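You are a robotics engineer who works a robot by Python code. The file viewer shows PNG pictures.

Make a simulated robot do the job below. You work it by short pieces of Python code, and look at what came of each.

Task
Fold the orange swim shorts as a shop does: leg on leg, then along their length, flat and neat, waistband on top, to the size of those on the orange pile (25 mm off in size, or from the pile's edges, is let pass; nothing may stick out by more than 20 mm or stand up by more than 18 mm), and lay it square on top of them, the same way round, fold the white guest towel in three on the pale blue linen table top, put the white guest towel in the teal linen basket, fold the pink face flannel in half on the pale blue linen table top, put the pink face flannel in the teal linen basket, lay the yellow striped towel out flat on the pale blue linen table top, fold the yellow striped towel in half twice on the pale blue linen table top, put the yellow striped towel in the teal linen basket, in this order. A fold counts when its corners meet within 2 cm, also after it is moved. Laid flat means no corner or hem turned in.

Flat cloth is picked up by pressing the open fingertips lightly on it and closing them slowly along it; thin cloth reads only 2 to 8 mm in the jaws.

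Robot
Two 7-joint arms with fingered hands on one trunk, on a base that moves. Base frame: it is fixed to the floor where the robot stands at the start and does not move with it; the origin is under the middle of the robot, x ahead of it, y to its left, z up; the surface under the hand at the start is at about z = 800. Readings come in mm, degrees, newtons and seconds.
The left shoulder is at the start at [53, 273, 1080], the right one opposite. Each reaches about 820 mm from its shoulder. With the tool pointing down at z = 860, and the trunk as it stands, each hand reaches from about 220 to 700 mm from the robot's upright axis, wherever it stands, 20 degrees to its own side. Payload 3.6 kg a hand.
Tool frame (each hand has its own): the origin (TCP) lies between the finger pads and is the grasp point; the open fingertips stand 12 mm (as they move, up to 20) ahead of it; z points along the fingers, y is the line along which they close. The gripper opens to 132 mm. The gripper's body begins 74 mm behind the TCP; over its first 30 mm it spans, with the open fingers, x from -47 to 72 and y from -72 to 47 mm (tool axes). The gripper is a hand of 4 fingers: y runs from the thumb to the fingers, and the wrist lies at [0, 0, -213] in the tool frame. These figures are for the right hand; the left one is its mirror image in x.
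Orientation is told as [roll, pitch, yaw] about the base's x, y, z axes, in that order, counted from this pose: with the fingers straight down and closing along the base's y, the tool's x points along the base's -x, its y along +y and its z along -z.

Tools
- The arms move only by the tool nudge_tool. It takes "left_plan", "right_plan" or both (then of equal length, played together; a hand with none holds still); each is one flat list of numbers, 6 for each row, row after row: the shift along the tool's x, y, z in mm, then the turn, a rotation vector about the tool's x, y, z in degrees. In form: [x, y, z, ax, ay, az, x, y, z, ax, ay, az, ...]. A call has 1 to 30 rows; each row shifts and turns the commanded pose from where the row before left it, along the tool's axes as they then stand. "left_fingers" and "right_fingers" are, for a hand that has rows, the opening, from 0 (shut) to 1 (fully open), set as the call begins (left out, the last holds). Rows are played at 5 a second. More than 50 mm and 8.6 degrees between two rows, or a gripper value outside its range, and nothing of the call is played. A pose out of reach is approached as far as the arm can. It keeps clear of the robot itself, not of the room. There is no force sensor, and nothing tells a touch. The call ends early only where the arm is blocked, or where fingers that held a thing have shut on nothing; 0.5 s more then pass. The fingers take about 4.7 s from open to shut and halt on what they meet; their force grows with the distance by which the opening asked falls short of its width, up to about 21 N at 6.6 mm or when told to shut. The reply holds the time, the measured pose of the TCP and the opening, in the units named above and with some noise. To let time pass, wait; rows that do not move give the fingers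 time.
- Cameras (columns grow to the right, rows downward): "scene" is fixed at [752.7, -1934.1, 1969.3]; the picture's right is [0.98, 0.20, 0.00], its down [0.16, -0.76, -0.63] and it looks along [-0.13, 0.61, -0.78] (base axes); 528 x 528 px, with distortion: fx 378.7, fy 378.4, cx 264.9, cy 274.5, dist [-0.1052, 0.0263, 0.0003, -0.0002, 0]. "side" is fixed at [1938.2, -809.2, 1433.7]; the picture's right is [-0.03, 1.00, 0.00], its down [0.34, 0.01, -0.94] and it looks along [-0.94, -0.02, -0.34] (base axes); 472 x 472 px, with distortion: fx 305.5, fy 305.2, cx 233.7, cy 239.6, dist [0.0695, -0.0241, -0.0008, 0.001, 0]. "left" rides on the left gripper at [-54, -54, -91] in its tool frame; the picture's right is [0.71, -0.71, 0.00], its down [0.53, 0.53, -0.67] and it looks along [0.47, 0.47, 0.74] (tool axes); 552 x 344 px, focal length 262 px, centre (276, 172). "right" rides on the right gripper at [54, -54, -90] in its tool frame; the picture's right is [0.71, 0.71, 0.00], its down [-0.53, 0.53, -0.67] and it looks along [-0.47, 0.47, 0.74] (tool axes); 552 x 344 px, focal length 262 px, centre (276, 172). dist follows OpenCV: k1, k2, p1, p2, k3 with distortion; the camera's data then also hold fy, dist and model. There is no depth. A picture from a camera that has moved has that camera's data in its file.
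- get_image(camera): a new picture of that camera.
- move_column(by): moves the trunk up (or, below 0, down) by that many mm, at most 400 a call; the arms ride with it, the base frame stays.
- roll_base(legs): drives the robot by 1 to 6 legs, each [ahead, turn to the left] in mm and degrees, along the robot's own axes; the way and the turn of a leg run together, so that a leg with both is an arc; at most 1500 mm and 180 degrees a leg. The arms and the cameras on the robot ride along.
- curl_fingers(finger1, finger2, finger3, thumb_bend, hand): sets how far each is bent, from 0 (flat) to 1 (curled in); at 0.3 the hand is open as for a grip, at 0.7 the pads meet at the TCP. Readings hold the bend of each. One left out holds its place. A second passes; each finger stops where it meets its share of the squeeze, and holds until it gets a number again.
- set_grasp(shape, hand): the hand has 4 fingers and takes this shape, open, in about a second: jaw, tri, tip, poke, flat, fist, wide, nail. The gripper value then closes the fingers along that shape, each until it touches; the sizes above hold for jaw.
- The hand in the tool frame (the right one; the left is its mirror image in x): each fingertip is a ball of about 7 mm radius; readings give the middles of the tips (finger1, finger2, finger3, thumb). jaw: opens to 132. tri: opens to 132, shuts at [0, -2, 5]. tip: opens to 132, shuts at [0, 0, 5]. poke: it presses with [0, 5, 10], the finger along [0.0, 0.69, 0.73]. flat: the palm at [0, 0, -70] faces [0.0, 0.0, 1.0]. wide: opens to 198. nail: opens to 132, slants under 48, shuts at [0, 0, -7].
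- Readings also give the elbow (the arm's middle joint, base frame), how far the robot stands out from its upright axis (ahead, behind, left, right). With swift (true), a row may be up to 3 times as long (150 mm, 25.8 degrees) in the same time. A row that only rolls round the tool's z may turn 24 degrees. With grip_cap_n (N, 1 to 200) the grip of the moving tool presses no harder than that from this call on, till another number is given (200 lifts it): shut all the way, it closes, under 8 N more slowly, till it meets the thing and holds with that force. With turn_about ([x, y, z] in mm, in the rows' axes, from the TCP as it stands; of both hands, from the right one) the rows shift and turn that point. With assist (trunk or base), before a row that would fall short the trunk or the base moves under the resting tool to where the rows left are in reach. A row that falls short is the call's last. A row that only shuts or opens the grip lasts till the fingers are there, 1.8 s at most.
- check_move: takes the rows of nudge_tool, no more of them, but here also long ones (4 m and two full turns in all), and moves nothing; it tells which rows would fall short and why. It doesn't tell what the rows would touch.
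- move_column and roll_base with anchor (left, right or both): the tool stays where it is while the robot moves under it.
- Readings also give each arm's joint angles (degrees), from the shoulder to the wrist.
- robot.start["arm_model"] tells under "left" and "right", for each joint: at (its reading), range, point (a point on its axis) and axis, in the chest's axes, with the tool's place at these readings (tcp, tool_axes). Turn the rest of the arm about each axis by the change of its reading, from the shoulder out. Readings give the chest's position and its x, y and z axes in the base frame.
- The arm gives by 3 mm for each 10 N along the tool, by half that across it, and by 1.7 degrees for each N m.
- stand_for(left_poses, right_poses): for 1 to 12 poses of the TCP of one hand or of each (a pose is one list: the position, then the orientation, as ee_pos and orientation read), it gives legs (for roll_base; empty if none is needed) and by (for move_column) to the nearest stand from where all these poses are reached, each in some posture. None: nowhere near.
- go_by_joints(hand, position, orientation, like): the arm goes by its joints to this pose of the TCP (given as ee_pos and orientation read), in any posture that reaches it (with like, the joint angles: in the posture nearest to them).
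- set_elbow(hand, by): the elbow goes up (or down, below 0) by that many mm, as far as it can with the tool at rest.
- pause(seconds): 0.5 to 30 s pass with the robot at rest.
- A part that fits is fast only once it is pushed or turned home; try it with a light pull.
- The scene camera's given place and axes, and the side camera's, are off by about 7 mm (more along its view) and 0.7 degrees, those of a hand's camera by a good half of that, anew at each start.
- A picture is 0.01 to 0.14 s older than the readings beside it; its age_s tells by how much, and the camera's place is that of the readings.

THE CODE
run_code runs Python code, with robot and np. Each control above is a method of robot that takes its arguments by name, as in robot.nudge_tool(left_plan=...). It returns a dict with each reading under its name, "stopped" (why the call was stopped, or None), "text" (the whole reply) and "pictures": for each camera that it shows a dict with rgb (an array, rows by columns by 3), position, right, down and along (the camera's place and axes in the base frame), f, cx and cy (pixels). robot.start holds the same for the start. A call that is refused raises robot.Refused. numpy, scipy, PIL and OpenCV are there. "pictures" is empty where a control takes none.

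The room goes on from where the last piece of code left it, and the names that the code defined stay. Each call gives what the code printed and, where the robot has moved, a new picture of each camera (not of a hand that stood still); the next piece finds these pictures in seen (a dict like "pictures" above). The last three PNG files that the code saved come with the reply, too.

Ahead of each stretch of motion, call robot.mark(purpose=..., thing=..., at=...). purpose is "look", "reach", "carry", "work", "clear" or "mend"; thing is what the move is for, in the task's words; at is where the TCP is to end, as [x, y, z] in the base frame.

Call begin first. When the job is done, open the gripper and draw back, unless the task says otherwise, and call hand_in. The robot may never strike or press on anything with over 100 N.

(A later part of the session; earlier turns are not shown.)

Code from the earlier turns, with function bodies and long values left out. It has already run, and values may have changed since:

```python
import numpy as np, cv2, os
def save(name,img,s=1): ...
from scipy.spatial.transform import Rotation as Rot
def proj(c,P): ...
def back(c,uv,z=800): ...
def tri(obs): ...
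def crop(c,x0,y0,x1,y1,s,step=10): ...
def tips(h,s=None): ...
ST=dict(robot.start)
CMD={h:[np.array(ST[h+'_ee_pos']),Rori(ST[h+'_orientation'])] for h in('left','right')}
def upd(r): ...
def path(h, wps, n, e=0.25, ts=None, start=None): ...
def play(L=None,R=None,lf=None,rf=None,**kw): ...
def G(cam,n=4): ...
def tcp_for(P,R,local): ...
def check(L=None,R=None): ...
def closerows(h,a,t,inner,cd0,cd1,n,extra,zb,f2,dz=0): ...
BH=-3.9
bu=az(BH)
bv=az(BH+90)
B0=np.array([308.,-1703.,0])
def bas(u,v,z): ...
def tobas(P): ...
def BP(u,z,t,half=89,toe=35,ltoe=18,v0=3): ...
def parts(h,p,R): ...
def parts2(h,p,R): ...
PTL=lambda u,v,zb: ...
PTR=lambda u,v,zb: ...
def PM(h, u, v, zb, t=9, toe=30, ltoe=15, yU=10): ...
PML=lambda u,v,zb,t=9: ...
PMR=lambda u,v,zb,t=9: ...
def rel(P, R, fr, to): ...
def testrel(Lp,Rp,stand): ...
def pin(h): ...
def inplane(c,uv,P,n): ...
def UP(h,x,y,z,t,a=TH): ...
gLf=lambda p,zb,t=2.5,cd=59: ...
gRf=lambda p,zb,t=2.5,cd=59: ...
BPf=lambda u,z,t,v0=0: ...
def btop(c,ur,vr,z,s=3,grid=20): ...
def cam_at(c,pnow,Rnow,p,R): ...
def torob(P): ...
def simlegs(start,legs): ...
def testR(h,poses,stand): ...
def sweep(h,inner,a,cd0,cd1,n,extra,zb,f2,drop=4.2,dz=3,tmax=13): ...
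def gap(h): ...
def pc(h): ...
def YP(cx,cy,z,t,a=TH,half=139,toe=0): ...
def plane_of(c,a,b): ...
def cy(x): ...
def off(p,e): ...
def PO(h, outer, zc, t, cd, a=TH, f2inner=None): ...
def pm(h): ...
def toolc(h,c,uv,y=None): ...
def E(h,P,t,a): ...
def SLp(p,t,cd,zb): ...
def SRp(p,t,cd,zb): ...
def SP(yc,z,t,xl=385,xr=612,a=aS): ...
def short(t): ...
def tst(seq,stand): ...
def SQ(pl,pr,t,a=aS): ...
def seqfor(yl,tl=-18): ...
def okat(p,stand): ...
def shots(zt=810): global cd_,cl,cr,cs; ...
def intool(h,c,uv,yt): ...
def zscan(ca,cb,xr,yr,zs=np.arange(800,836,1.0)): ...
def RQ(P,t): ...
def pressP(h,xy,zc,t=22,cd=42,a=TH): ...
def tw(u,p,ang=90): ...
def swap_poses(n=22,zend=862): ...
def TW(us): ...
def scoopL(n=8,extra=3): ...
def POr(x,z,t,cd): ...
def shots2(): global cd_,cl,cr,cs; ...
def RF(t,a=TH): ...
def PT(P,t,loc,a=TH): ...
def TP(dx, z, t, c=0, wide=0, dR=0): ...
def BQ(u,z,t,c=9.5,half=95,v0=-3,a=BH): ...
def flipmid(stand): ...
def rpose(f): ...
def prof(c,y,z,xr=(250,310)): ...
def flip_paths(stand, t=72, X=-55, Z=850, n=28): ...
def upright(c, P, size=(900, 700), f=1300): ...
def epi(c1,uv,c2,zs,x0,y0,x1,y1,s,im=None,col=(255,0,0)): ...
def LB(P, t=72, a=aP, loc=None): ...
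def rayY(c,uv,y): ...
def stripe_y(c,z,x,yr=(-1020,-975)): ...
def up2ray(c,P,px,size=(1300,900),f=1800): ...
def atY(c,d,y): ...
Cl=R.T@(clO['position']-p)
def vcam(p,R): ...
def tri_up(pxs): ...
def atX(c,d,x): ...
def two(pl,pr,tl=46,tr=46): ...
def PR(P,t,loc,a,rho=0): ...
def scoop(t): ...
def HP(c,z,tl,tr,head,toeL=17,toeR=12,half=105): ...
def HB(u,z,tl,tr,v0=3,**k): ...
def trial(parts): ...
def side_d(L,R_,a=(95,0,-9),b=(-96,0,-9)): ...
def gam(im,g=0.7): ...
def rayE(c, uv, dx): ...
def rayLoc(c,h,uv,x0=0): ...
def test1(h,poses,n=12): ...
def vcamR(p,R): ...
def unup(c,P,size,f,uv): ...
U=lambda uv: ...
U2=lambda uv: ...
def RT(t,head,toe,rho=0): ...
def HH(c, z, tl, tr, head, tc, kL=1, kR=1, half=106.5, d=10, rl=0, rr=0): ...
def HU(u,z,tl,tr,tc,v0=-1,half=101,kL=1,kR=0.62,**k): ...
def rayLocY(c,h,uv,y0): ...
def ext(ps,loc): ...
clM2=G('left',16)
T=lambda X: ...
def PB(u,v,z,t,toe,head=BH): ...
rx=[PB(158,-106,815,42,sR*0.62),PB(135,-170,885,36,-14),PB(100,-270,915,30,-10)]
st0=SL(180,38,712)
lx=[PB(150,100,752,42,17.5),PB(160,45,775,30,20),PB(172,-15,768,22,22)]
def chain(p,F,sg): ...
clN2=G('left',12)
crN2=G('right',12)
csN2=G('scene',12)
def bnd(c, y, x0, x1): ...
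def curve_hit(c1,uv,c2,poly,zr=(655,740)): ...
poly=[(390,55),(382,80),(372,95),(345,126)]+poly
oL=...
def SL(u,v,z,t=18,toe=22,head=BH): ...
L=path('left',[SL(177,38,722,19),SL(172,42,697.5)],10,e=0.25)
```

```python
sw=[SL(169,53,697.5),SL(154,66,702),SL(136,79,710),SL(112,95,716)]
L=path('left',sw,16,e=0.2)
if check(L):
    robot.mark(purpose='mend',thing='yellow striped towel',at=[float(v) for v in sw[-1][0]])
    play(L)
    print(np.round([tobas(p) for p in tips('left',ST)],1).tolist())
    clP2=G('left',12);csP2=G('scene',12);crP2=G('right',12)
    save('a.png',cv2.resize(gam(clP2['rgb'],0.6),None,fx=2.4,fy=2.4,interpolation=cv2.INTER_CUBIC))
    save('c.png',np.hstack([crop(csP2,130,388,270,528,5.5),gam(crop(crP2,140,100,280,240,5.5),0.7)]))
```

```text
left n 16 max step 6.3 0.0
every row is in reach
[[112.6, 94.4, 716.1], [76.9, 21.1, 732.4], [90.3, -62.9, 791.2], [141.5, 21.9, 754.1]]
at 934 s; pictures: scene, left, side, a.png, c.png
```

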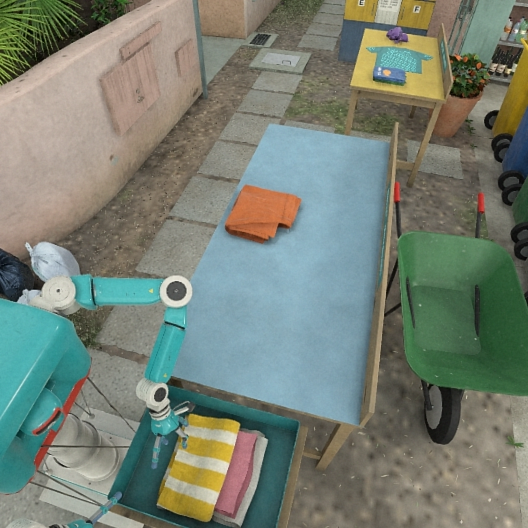

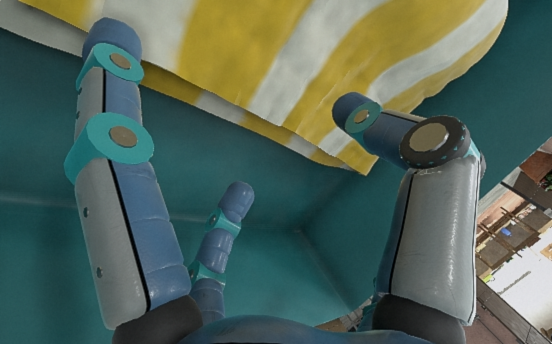

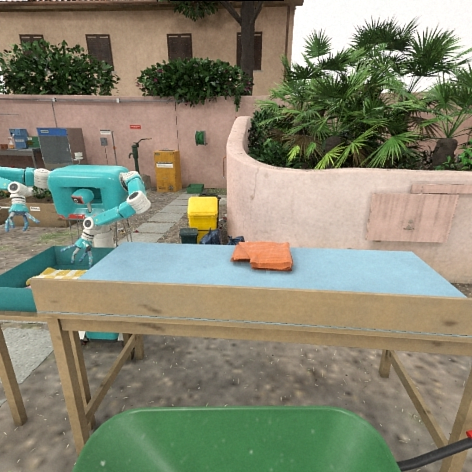

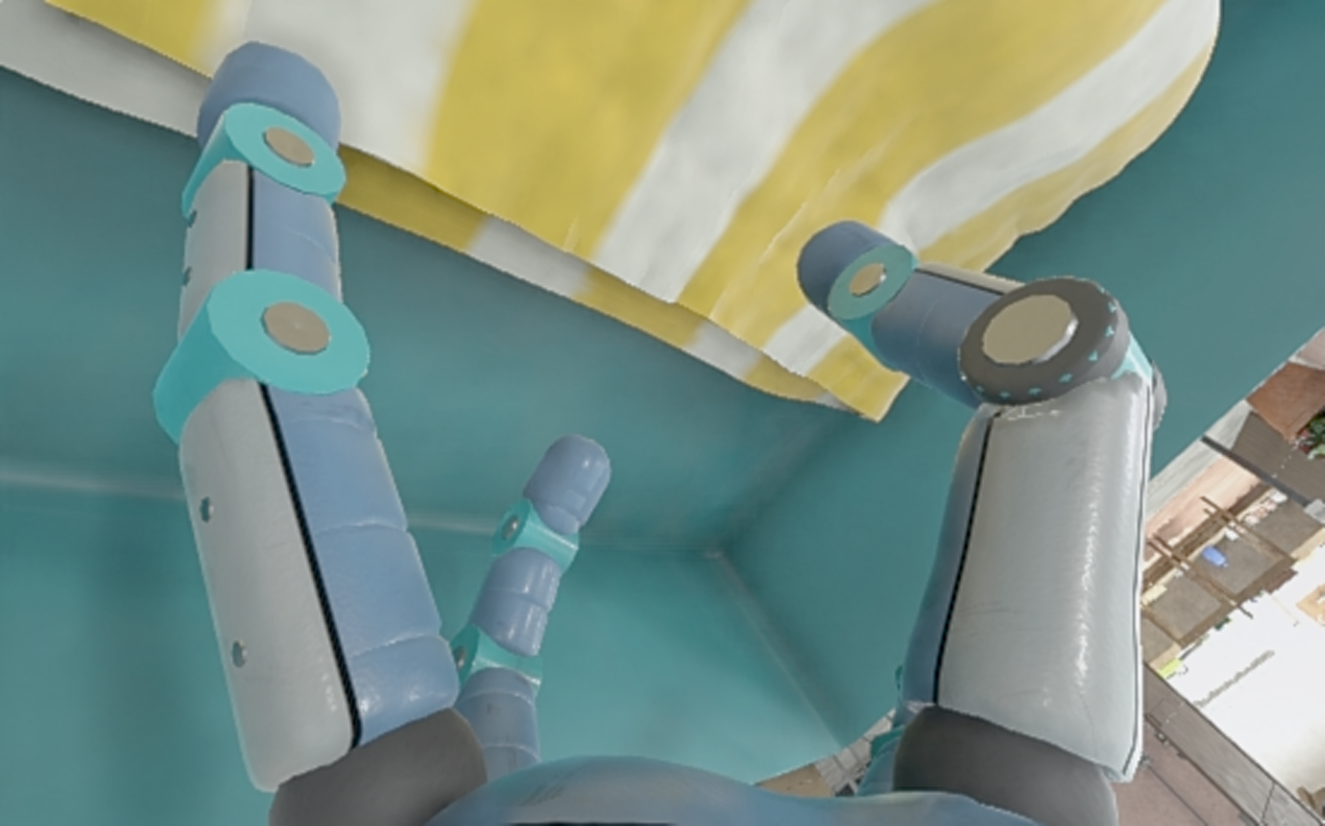

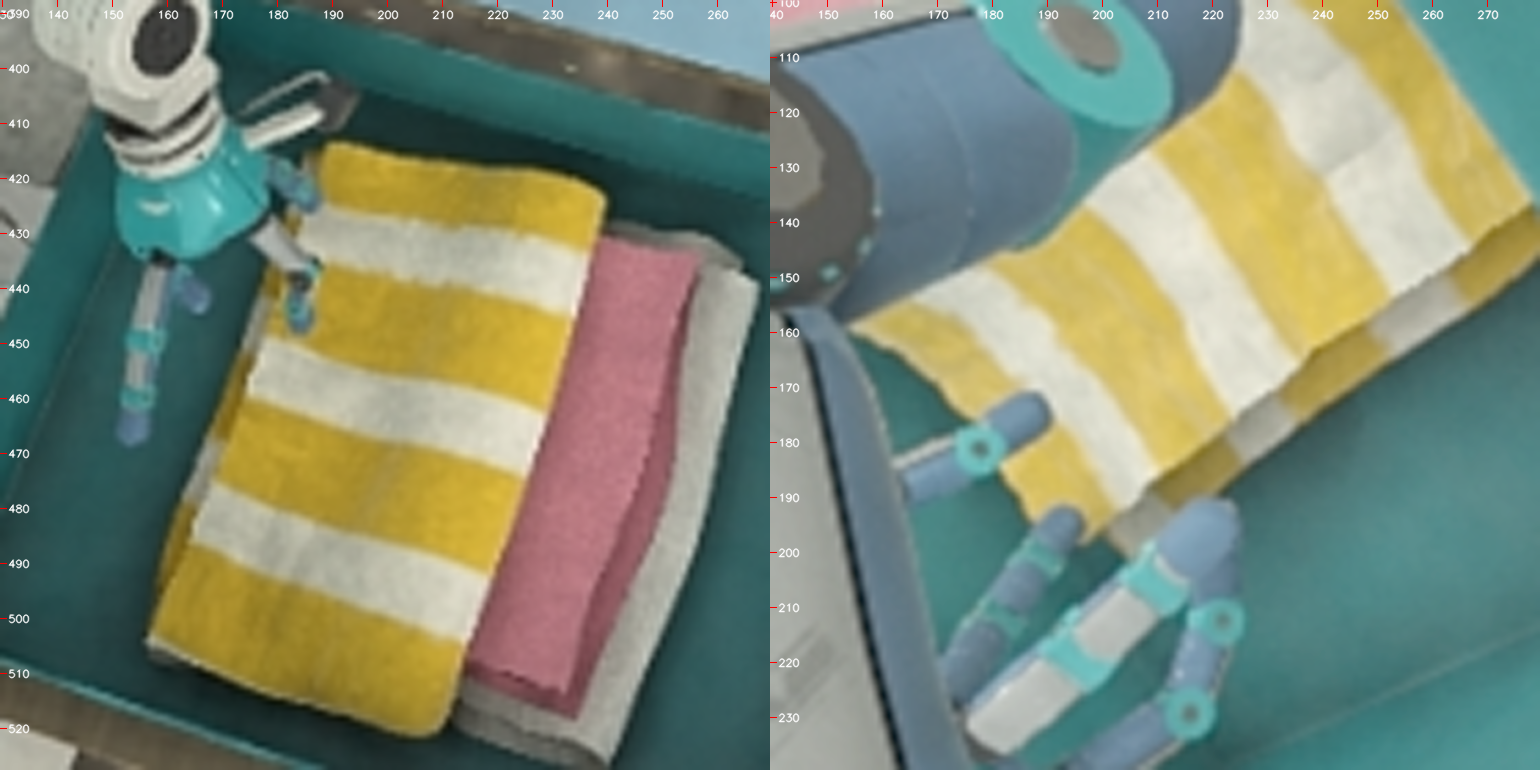

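```python
FL=np.array(ST['left_fingertips'])
def handpts(F):
    pts=[];rad=[]
    for f,d in zip(F,[(-1,0),(0,1),(1,0),(0,-1)]):
        c=abs(f[0]*d[0]+f[1]*d[1]);mid=np.array([d[0],d[1],0])*(45+0.22*c)+[0,0,-33-0.13*c];base=np.array([d[0]*30,d[1]*30,-78.])
        for a,b in((f,mid),(mid,base)):
            for t in np.linspace(0,1,5):pts.append(a+(b-a)*t);rad.append(9)
    for z,r in((-92,30),(-114,40),(-140,36),(-170,36),(-213,48)):pts.append([0,0,z]);rad.append(r)
    for a in np.radians(np.arange(0,360,30)):pts.append([36*np.cos(a),36*np.sin(a),-84]);rad.append(9)
    pts.append([-58,-58,-100]);rad.append(18)
    return np.array(pts,float),np.array(rad,float)
def boxd(P,lo,hi):return np.linalg.norm(np.maximum(np.maximum(np.array(lo)-P,P-np.array(hi)),0),axis=1)
def clear(p,F=None):
    Q,r=handpts(FL if F is None else F);W=p[0]+Q@p[1].T;P=np.stack([(W-B0)@bu,(W-B0)@bv,W[:,2]],1)
    d={'near':boxd(P,(-12,-193,600),(0,186,780)),'left':boxd(P,(-12,181,600),(480,186,780)),'right':boxd(P,(-12,-193,600),(480,-187,780)),'table':boxd(P,(-40,205,770),(800,900,798)),'pack':np.minimum(boxd(P,(92,-155,600),(300,150,690)),boxd(P,(195,-155,600),(300,150,722))),'floor':P[:,2]-662}
    return {k:round(float((v-r).min()),1) for k,v in d.items()}
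print(clear(CMD['left']))
tg=np.array([bas(97,138,672),bas(150,142,675),bas(97,100,672),bas(200,148,690)])
res=[]
for cu,cv,cz in[(15,185,815),(25,180,808),(5,180,815),(30,190,825),(40,178,805)]:
  for t in(30,45,60,75):
    for hd in(0,15,30):
      for toe in(-10,0,10,20):
        R=RT(t,BH+hd,toe);p=bas(cu,cv,cz)-R@Cl;cl_=clear((p,R));uv=proj(vcam(p,R),tg)
        if min(cl_.values())>8 and 165<uv[0,0]<320 and 20<uv[0,1]<175 and uv[1,1]>5:res.append(((cu,cv,cz),t,hd,toe,min(cl_.values()),uv.round(0).tolist(),T(p)))
for r_ in res:print(r_)
```

```text
{'near': 34.1, 'left': 66.1, 'right': 116.2, 'table': 78.3, 'pack': 17.0, 'floor': 45.0}
at 934 s; pictures: none, as the robot has not moved
```

```python
res=[]
for cu in(-30,-10,10,30,50):
 for cv in(130,155,178,195):
  for cz in(800,815,835,860):
   # line of sight must pass inside the rim
   a=np.array([cu,cv,cz],float);b=np.array([97,138,670.]);q=a+(b-a)*(cz-782)/(cz-670)
   if q[0]<6 or q[1]>178:continue
   for t in(30,45,60,75):
    for hd in(0,20,40):
     for toe in(0,15):
      for rho in(0,-25,-50):
        R=RT(t,BH+hd,toe,rho);p=bas(cu,cv,cz)-R@Cl;uv=proj(vcam(p,R),tg)
        if not(160<uv[0,0]<325 and 15<uv[0,1]<175 and uv[1,1]>3):continue
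        cl_=clear((p,R))
        if min(cl_.values())>8:res.append((round(float(np.degrees(np.arctan2(cz-670,97-cu)))),round(float(np.linalg.norm(a-b))),(cu,cv,cz),t,hd,toe,rho,min(cl_.values()),uv[:2].round(0).tolist(),np.round(T(p)).tolist()))
res.sort(key=lambda r:(r[0]+0.1*r[1]+0.05*abs(r[6])+0.05*r[4]))
print(len(res))
for r_ in res[:25]:print(r_)
```

```text
88
(56, 157, (10, 155, 800), 45, 20, 0, -50, 11.2, [[196.0, 46.0], [269.0, 59.0]], [102.0, 104.0, 744.0])
(56, 161, (10, 178, 800), 45, 20, 0, -50, 8.8, [[188.0, 90.0], [259.0, 93.0]], [102.0, 127.0, 744.0])
(56, 157, (10, 130, 800), 30, 40, 0, -50, 13.3, [[264.0, 59.0], [319.0, 101.0]], [101.0, 102.0, 728.0])
(56, 157, (10, 130, 800), 45, 40, 0, -50, 11.6, [[190.0, 56.0], [254.0, 93.0]], [114.0, 113.0, 744.0])
(56, 157, (10, 155, 800), 45, 40, 15, -50, 10.8, [[162.0, 16.0], [239.0, 48.0]], [114.0, 112.0, 760.0])
(54, 180, (-10, 130, 815), 45, 40, 0, -50, 10.1, [[202.0, 66.0], [256.0, 96.0]], [94.0, 113.0, 759.0])
(54, 181, (-10, 155, 815), 45, 40, 15, -50, 10.2, [[179.0, 20.0], [243.0, 48.0]], [94.0, 112.0, 775.0])
(59, 170, (10, 155, 815), 45, 20, 0, -50, 15.3, [[181.0, 39.0], [254.0, 52.0]], [102.0, 104.0, 759.0])
(59, 174, (10, 178, 815), 45, 20, 0, -50, 9.6, [[174.0, 81.0], [245.0, 85.0]], [102.0, 127.0, 759.0])
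(59, 169, (10, 130, 815), 30, 40, 0, -50, 18.1, [[251.0, 50.0], [306.0, 92.0]], [101.0, 102.0, 743.0])
(59, 169, (10, 130, 815), 45, 40, 0, -50, 22.6, [[175.0, 48.0], [240.0, 85.0]], [114.0, 113.0, 759.0])
(63, 147, (30, 155, 800), 30, 40, 15, -25, 15.7, [[232.0, 18.0], [318.0, 28.0]], [100.0, 88.0, 730.0])
(63, 147, (30, 155, 800), 45, 40, 15, -25, 8.3, [[170.0, 58.0], [255.0, 55.0]], [114.0, 100.0, 735.0])
(57, 197, (-10, 130, 835), 45, 40, 0, -50, 10.1, [[184.0, 56.0], [239.0, 87.0]], [94.0, 113.0, 779.0])
(63, 147, (30, 155, 800), 30, 20, 0, -50, 14.3, [[238.0, 39.0], [319.0, 61.0]], [106.0, 98.0, 728.0])
(63, 152, (30, 178, 800), 30, 40, 15, -25, 10.8, [[225.0, 68.0], [306.0, 68.0]], [100.0, 111.0, 730.0])
(63, 152, (30, 178, 800), 30, 20, 0, -50, 8.8, [[225.0, 84.0], [303.0, 96.0]], [106.0, 121.0, 728.0])
(63, 146, (30, 130, 800), 30, 40, 0, -50, 14.3, [[237.0, 35.0], [303.0, 86.0]], [121.0, 102.0, 728.0])
(62, 187, (10, 130, 835), 45, 40, 0, -25, 10.1, [[207.0, 80.0], [272.0, 87.0]], [93.0, 100.0, 754.0])
(62, 187, (10, 155, 835), 45, 40, 15, -25, 13.0, [[172.0, 50.0], [242.0, 49.0]], [94.0, 100.0, 770.0])
(65, 165, (30, 178, 815), 30, 0, 0, -50, 10.2, [[244.0, 32.0], [325.0, 21.0]], [82.0, 98.0, 743.0])
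(65, 165, (30, 178, 815), 45, 0, 0, -50, 10.5, [[163.0, 29.0], [247.0, 13.0]], [99.0, 98.0, 759.0])
(62, 187, (10, 155, 835), 45, 20, 0, -50, 19.0, [[162.0, 29.0], [236.0, 44.0]], [102.0, 104.0, 779.0])
(65, 160, (30, 130, 815), 30, 40, 0, -25, 8.6, [[259.0, 42.0], [336.0, 60.0]], [96.0, 86.0, 726.0])
(65, 160, (30, 130, 815), 45, 40, 0, -25, 12.3, [[192.0, 74.0], [270.0, 84.0]], [113.0, 100.0, 734.0])
at 934 s; pictures: none, as the robot has not moved
```

```python
cands=[]
for cam in[(25,172,822),(20,170,830),(30,175,818)]:
  for t in(36,42):
    for hd in(10,20,30):
      for toe in(8,15):
        for rho in(-15,-25,-35):
          R=RT(t,BH+hd,toe,rho);p=bas(*cam)-R@Cl;uv=proj(vcam(p,R),tg);cl_=clear((p,R))
          if min(cl_.values())>9 and 185<uv[0,0]<320 and 45<uv[0,1]<170 and uv[1,1]>20:
              cands.append((np.degrees(Rot.from_matrix(CMD['left'][1].T@R).magnitude()),cam,t,hd,toe,rho,min(cl_.values()),uv.round(0).tolist(),(p,R)))
cands.sort(key=lambda r:r[0])
for c_ in cands[:6]:print(c_[:-1])
v1=cands[0][-1]
L=path('left',[v1],12,e=0.25)
print([min(clear(p).values()) for p in L])
if min(min(clear(p).values()) for p in L)>7 and check(L):
    robot.mark(purpose='look',thing='yellow striped towel',at=[float(v) for v in v1[0]])
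    play(L)
    clQ2=G('left',24);csQ2=G('scene',20)
    uv=proj(clQ2,tg);print(T(clQ2['position']),uv.round(0).tolist())
    x0=int(max(0,uv[0,0]-60));y0=int(max(0,uv[0,1]-70))
    save('a.png',cv2.resize(gam(clQ2['rgb'],0.6),None,fx=2.4,fy=2.4,interpolation=cv2.INTER_CUBIC))
    save('b.png',gam(crop(clQ2,x0,y0,x0+170,y0+120,8),0.55))
```

```text
(np.float64(58.90850119028347), (30, 175, 818), 36, 30, 8, -25, 10.1, [[214.0, 78.0], [289.0, 67.0], [217.0, 138.0], [357.0, 59.0]])
(np.float64(60.33983464340545), (20, 170, 830), 42, 30, 8, -25, 9.5, [[196.0, 78.0], [265.0, 66.0], [202.0, 136.0], [326.0, 56.0]])
(np.float64(66.93133033154687), (25, 172, 822), 36, 30, 8, -35, 20.6, [[200.0, 59.0], [275.0, 62.0], [195.0, 120.0], [339.0, 66.0]])
(np.float64(66.93133033154687), (20, 170, 830), 36, 30, 8, -35, 15.6, [[202.0, 53.0], [275.0, 57.0], [197.0, 112.0], [336.0, 61.0]])
(np.float64(66.93133033154687), (30, 175, 818), 36, 30, 8, -35, 18.5, [[194.0, 66.0], [272.0, 68.0], [189.0, 128.0], [338.0, 71.0]])
[17.0, 17.1, 17.0, 16.9, 18.4, 21.2, 18.6, 16.0, 14.0, 12.8, 11.1, 10.1]
left n 12 max step 8.6 5.7
every row is in reach
[31.5, 175.1, 818.1] [[210.0, 78.0], [286.0, 67.0], [214.0, 139.0], [354.0, 59.0]]
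at 937 s; pictures: scene, left, side, a.png, b.png
```

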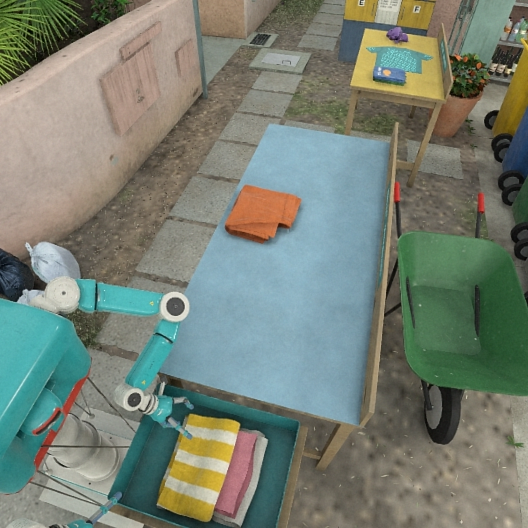

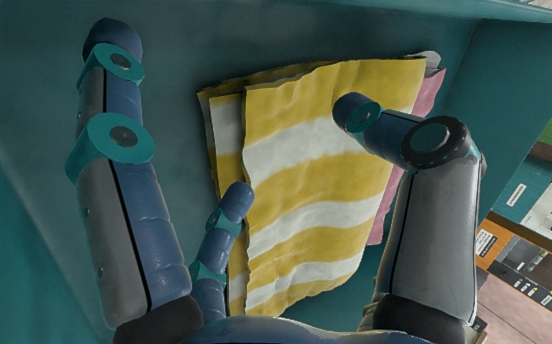

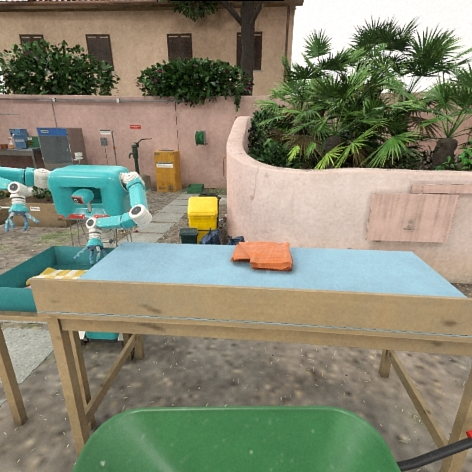

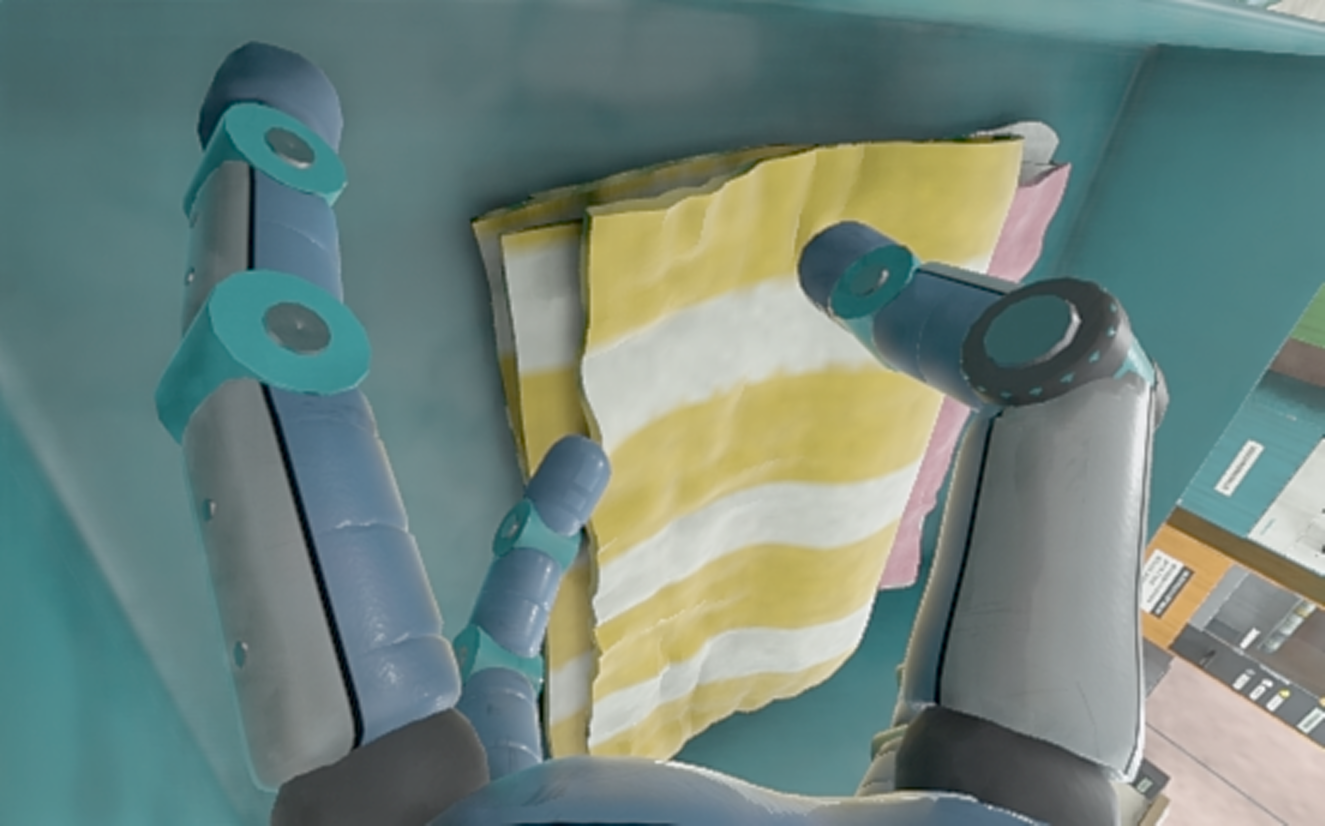

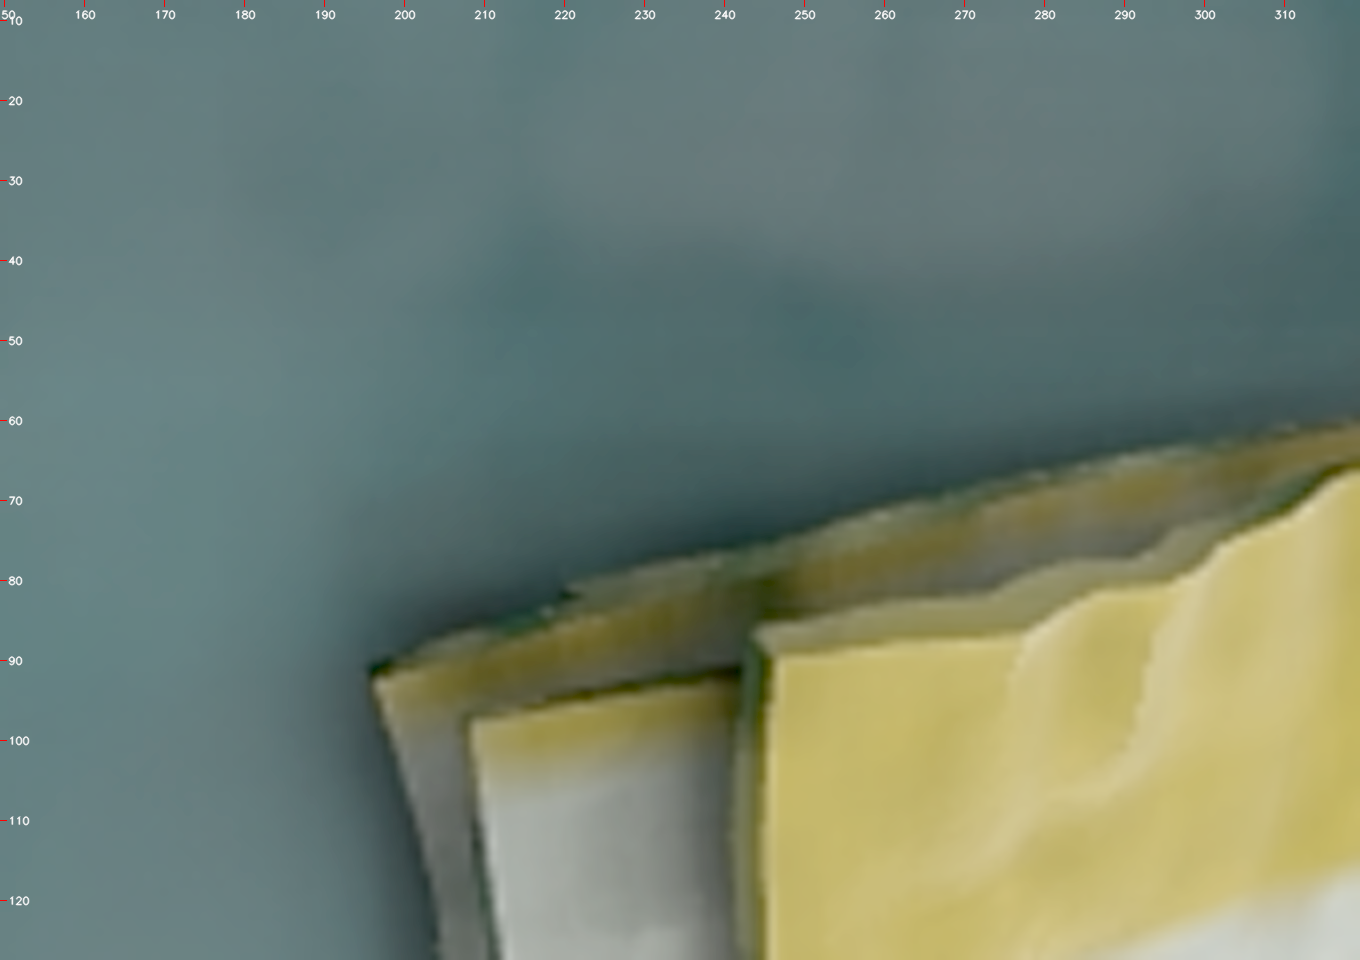

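```python
import itertools
cs_={'L1':((220.5,82),664),'L2':((196.5,92),669),'L3':((208.5,97.3),676),'L4':((245,88),681)}
Pc={k:tobas(back(clQ2,uv,z)) for k,(uv,z) in cs_.items()}
for k,v in Pc.items():print(k,np.round(v,1))
for a,b in itertools.combinations(Pc,2):print(a,b,round(float(np.linalg.norm((np.array(Pc[a])-Pc[b])[:2])),1),round(float(np.linalg.norm((np.array(Pc[a])-Pc[b]))),1))
# heights from two views
for n_,obs in [('L3 t2',[(clQ2,(216.5,155)),(clM2,(216,247))]),('L4 s1',[(clQ2,(244,148)),(clP2,(85,22))]),('L4 s2',[(clQ2,(252,186)),(clP2,(175,72))])]:
    X_,r_=tri(obs);print(n_,T(X_),r_)
save('a.png',np.hstack([gam(btop(clQ2,(70,230),(60,180),672,6,10),0.55),btop(csQ2,(70,230),(60,180),680,6,10)]))
save('b.png',btop(csQ2,(60,420),(-200,200),685,2.8,20))
```

```text
L1 [107.2 133.2 664. ]
L2 [ 89.3 130.1 669. ]
L3 [ 93.4 128.5 676. ]
L4 [114.7 133.  681. ]
L1 L2 18.2 18.9
L1 L3 14.6 18.9
L1 L4 7.5 18.6
L2 L3 4.4 8.3
L2 L4 25.6 28.3
L3 L4 21.8 22.4
L3 t2 [94.1, 90.6, 684.5] [3.8, 3.8]
L4 s1 [108.8, 99.1, 690.7] [0.4, 0.4]
L4 s2 [111.6, 67.6, 695.8] [3.1, 3.1]
at 937 s; pictures: a.png, b.png
```

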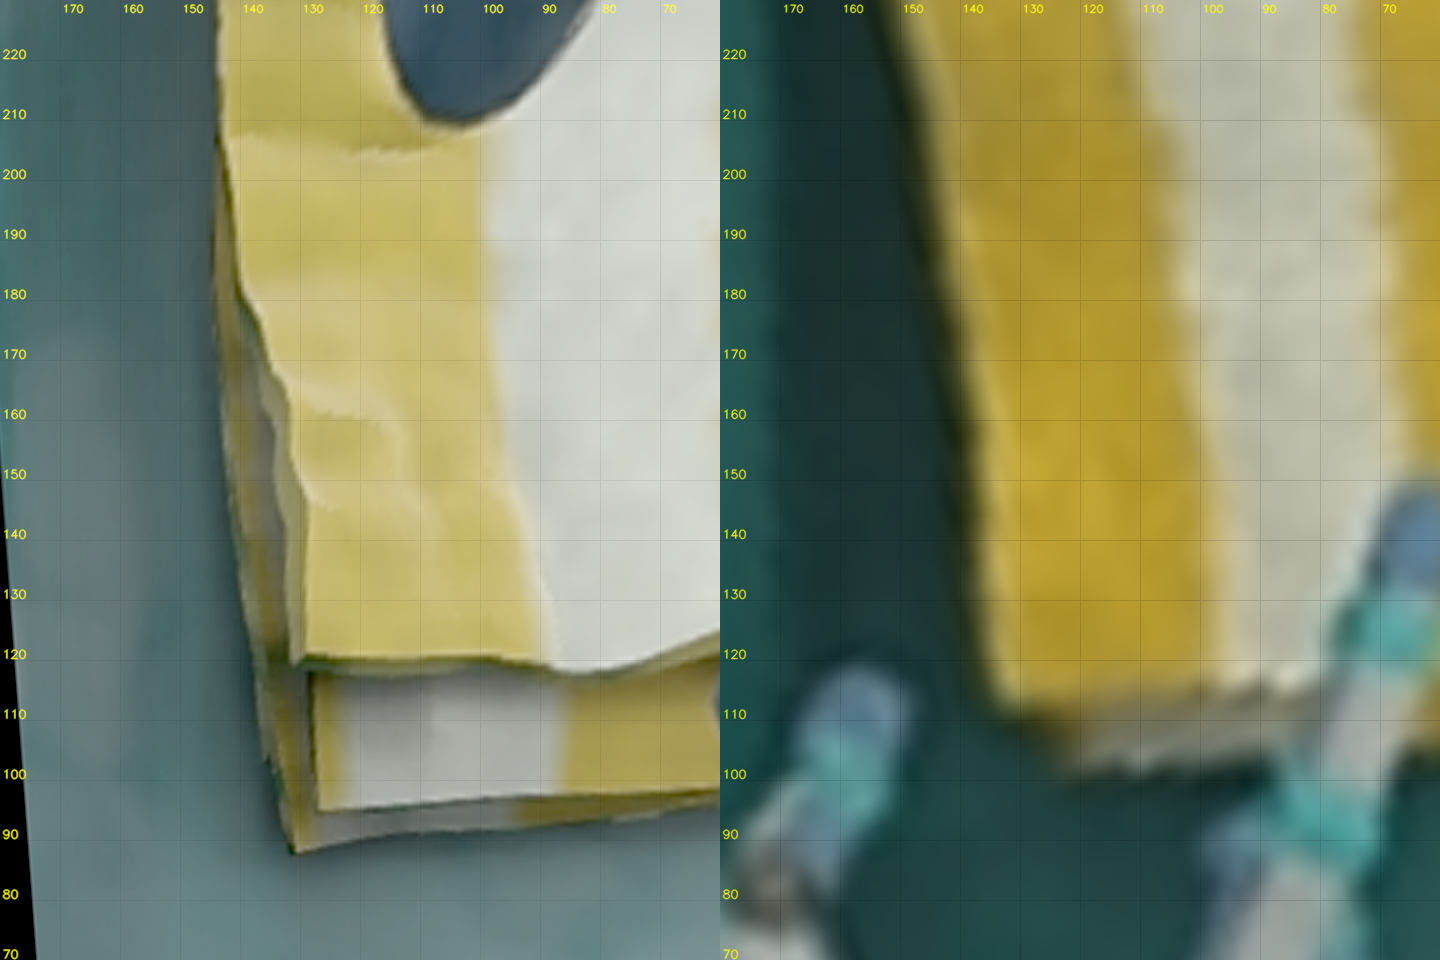

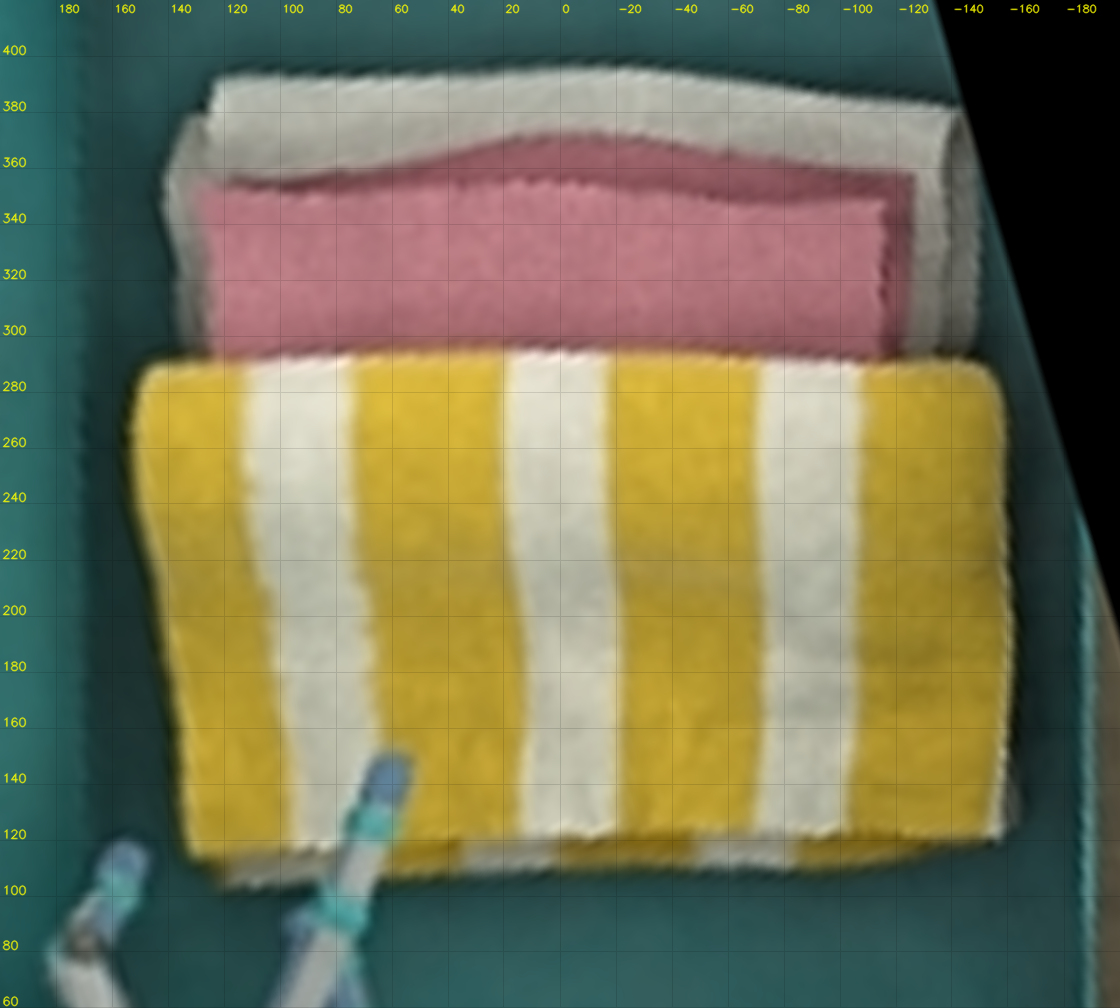

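```python
tg2=np.array([bas(90,130,669),bas(110,133,688),bas(180,143,690),bas(270,146,712)])
cands=[]
for cam in[(100,182,812),(110,182,812),(100,182,825),(115,184,825),(100,178,802)]:
  for t in(0,10,20,30,40):
    for hd in(0,15,30,45):
      for toe in(0,10,20,30):
        for rho in(0,-12,-25,-40):
          R=RT(t,BH+hd,toe,rho);p=bas(*cam)-R@Cl;uv=proj(vcam(p,R),tg2)
          if not(170<uv[0,0]<300 and 25<uv[0,1]<170 and 25<uv[1,1] and uv[2,1]>5):continue
          cl_=clear((p,R))
          if min(cl_.values())>8:
              cands.append((round(float(np.degrees(Rot.from_matrix(CMD['left'][1].T@R).magnitude()))),cam,t,hd,toe,rho,min(cl_.values()),uv.round(0).tolist(),np.round(T(p)).tolist(),(p,R)))
cands.sort(key=lambda r:r[0]+0.5*r[1][2])
for c_ in cands[:12]:print(c_[:-1])
```

```text
(21, (100, 182, 812), 20, 0, 0, -40, 10.4, [[171.0, 85.0], [214.0, 84.0], [349.0, 34.0], [533.0, 4.0]], [126.0, 102.0, 727.0])
(26, (100, 178, 802), 10, 30, 10, -25, 10.5, [[170.0, 33.0], [219.0, 47.0], [376.0, 39.0], [558.0, 66.0]], [134.0, 94.0, 725.0])
(27, (100, 178, 802), 10, 30, 10, -12, 10.9, [[194.0, 55.0], [240.0, 58.0], [398.0, 10.0], [632.0, -14.0]], [117.0, 92.0, 720.0])
(25, (100, 182, 812), 10, 45, 10, 0, 14.6, [[191.0, 72.0], [233.0, 76.0], [374.0, 41.0], [569.0, 30.0]], [122.0, 102.0, 726.0])
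(25, (110, 182, 812), 10, 45, 10, 0, 14.6, [[171.0, 74.0], [212.0, 78.0], [355.0, 43.0], [552.0, 32.0]], [132.0, 102.0, 726.0])
(26, (100, 182, 812), 10, 30, 10, -25, 14.3, [[172.0, 34.0], [217.0, 47.0], [363.0, 39.0], [533.0, 65.0]], [134.0, 98.0, 735.0])
(27, (100, 182, 812), 10, 15, 0, -40, 14.6, [[192.0, 70.0], [233.0, 82.0], [372.0, 78.0], [544.0, 106.0]], [131.0, 108.0, 724.0])
(27, (100, 182, 812), 10, 30, 10, -12, 14.6, [[195.0, 56.0], [238.0, 58.0], [384.0, 14.0], [597.0, -8.0]], [117.0, 96.0, 730.0])
(27, (110, 182, 812), 10, 15, 0, -40, 14.6, [[171.0, 68.0], [211.0, 80.0], [355.0, 76.0], [530.0, 105.0]], [141.0, 108.0, 724.0])
(27, (110, 182, 812), 10, 30, 10, -12, 14.6, [[175.0, 59.0], [217.0, 62.0], [364.0, 17.0], [579.0, -5.0]], [127.0, 96.0, 730.0])
(30, (100, 182, 812), 10, 0, 0, -40, 10.4, [[219.0, 74.0], [260.0, 76.0], [405.0, 34.0], [636.0, 8.0]], [110.0, 102.0, 724.0])
(30, (110, 182, 812), 10, 0, 0, -40, 10.4, [[200.0, 77.0], [239.0, 80.0], [385.0, 37.0], [615.0, 12.0]], [120.0, 102.0, 724.0])
at 937 s; pictures: none, as the robot has not moved
```

```python
R=RT(10,BH+45,10,0);v2=(bas(101,182,812)-R@Cl,R)
L=path('left',[v2],9,e=0.25)
print([min(clear(p).values()) for p in L])
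if min(min(clear(p).values()) for p in L)>7 and check(L):
    robot.mark(purpose='look',thing='yellow striped towel',at=[float(v) for v in v2[0]])
    play(L)
    clR2=G('left',30)
    uv=proj(clR2,tg2);print(T(clR2['position']),uv.round(0).tolist(),np.round([tobas(p) for p in tips('left',ST)],1).tolist())
    save('a.png',cv2.resize(gam(clR2['rgb'],0.6),None,fx=2.6,fy=2.6,interpolation=cv2.INTER_CUBIC))
    save('b.png',gam(crop(clR2,160,20,310,130,9),0.55))
```

```text
[10.4, 11.0, 11.7, 12.3, 12.8, 13.4, 13.9, 14.3, 14.6]
left n 9 max step 4.2 3.2
every row is in reach
[101.7, 181.8, 812.1] [[186.0, 70.0], [229.0, 74.0], [370.0, 40.0], [565.0, 30.0]] [[71.3, 156.8, 710.1], [104.6, 80.8, 716.1], [187.8, 33.0, 754.4], [151.3, 128.7, 728.4]]
at 940 s; pictures: scene, left, side, a.png, b.png
```

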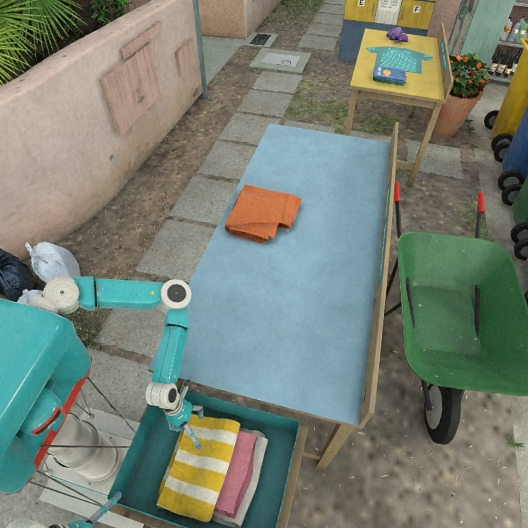

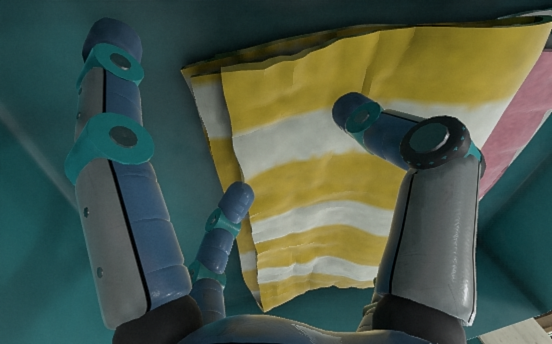

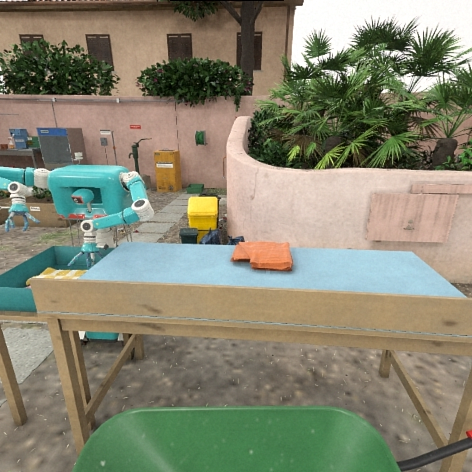

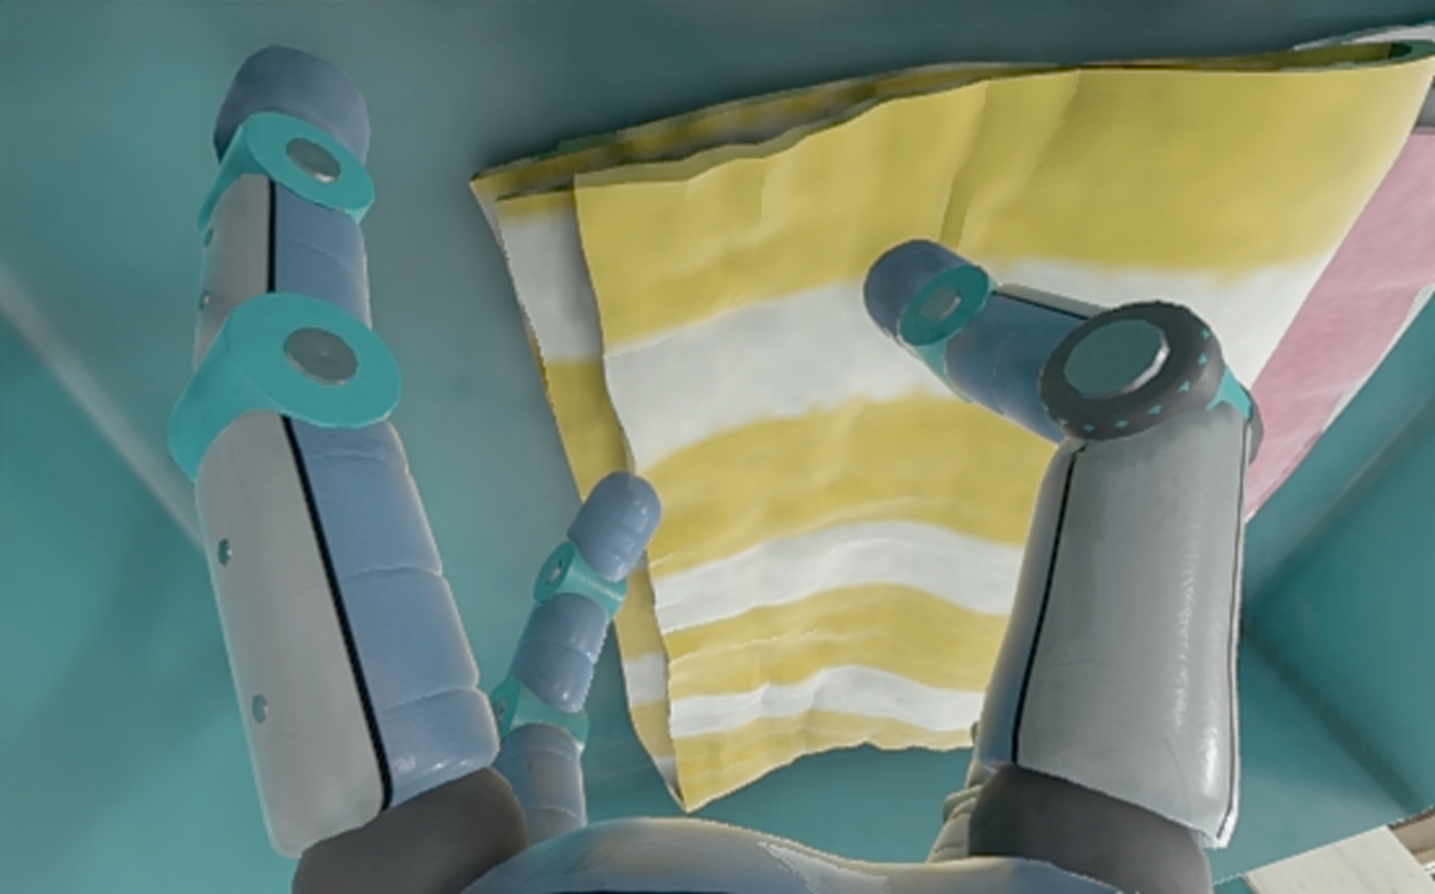

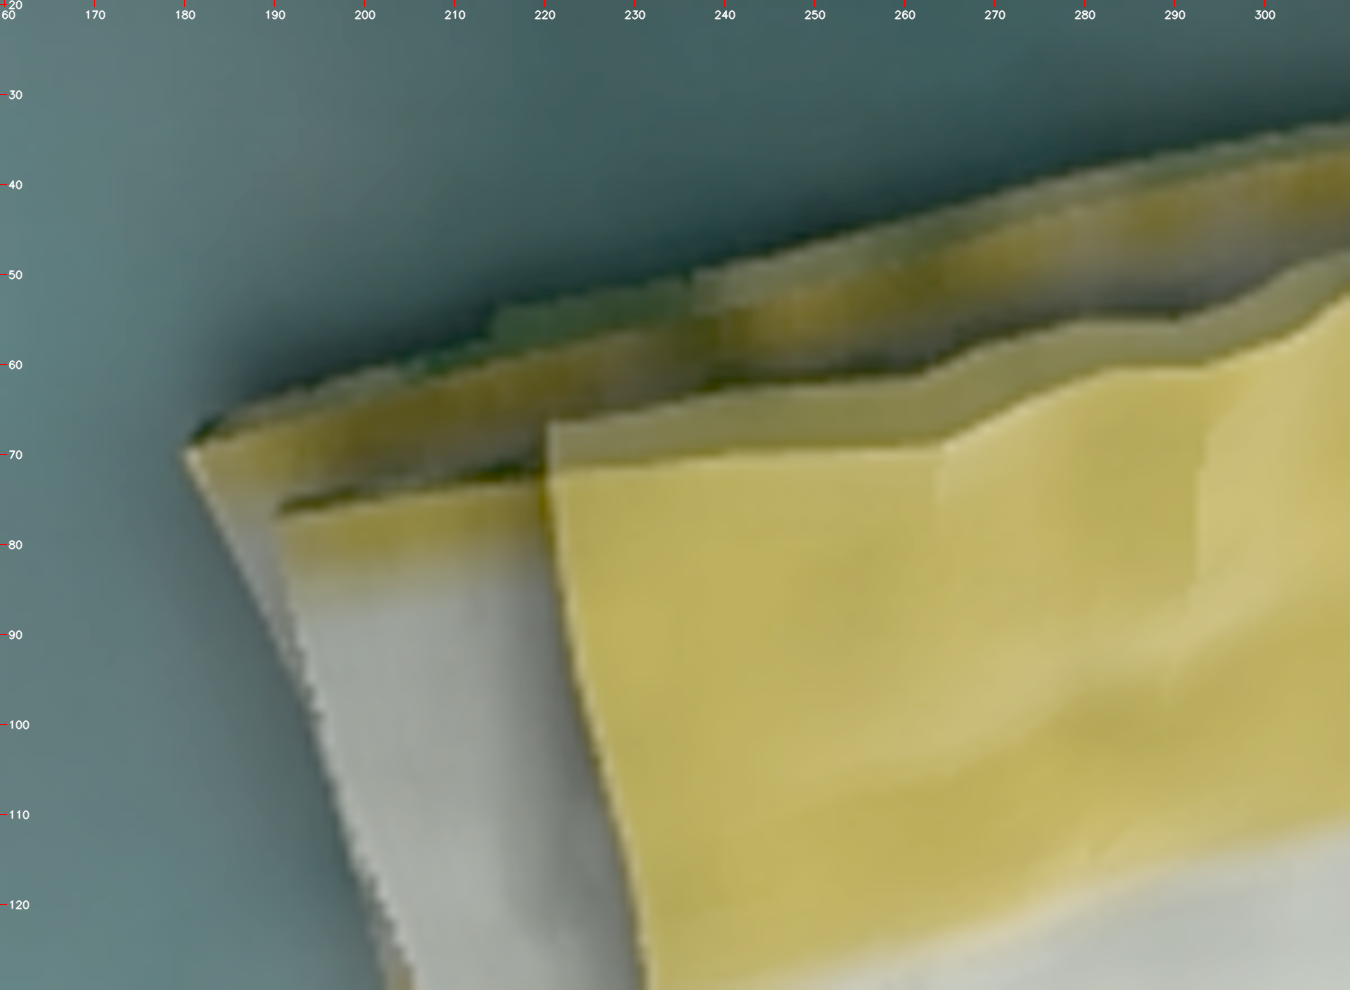

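```python
obs={'L1':((220.5,80.5),(214.2,53.8)),'L2':((196.3,92.3),(180,69.5)),'L3':((208.5,97.3),(190.3,77)),'L4t':((246.5,89.5),(221,72)),'L4b':((243.5,85.7),(220.5,66.5))}
Pc={}
for k,(a_,b_) in obs.items():
    X_,r_=tri([(clQ2,a_),(clR2,b_)]);Pc[k]=np.array(tobas(X_));print(k,T(X_),r_)
for a,b in itertools.combinations(Pc,2):print(a,b,round(float(np.linalg.norm((Pc[a]-Pc[b])[:2])),1),round(float(np.linalg.norm(Pc[a]-Pc[b])),1))
for n_,a_,b_ in [('hem1',(278,86.5),(264,69.3)),('hem2',(296,80),(294,60)),('s1',(244,148),(233,136)),('s2',(252,186),(245,180)),('L3 t2',(216.5,155),(209,138))]:
    X_,r_=tri([(clQ2,a_),(clR2,b_)]);print(n_,T(X_),r_)
save('a.png',np.hstack([gam(crop(clQ2,230,40,450,190,3.4),0.6),gam(crop(clR2,220,0,552,220,2.3),0.6)[:510] if False else cv2.resize(gam(crop(clR2,220,0,552,220,2.3),0.6),(760,510))]))
save('b.png',gam(btop(clR2,(70,300),(20,170),688,5,10),0.6))
```

```text
L1 [105.4, 135.6, 667.4] [0.6, 0.6]
L2 [87.4, 131.7, 673.2] [0.4, 0.4]
L3 [91.9, 129.9, 679.3] [0.3, 0.3]
L4t [106.3, 137.2, 696.3] [0.3, 0.3]
L4b [106.6, 138.3, 692.7] [0.3, 0.3]
L1 L2 18.4 19.3
L1 L3 14.7 18.9
L1 L4t 1.8 28.9
L1 L4b 2.9 25.4
L2 L3 4.8 7.8
L2 L4t 19.7 30.3
L2 L4b 20.3 28.1
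L3 L4t 16.1 23.4
L3 L4b 16.9 21.5
L4t L4b 1.1 3.8
hem1 [124.6, 137.9, 700.0] [0.2, 0.2]
hem2 [138.5, 140.2, 699.0] [0.2, 0.2]
s1 [107.7, 100.1, 691.7] [0.7, 0.7]
s2 [110.6, 73.2, 698.2] [0.0, 0.0]
L3 t2 [94.4, 93.2, 679.9] [0.8, 0.8]
at 940 s; pictures: a.png, b.png
```

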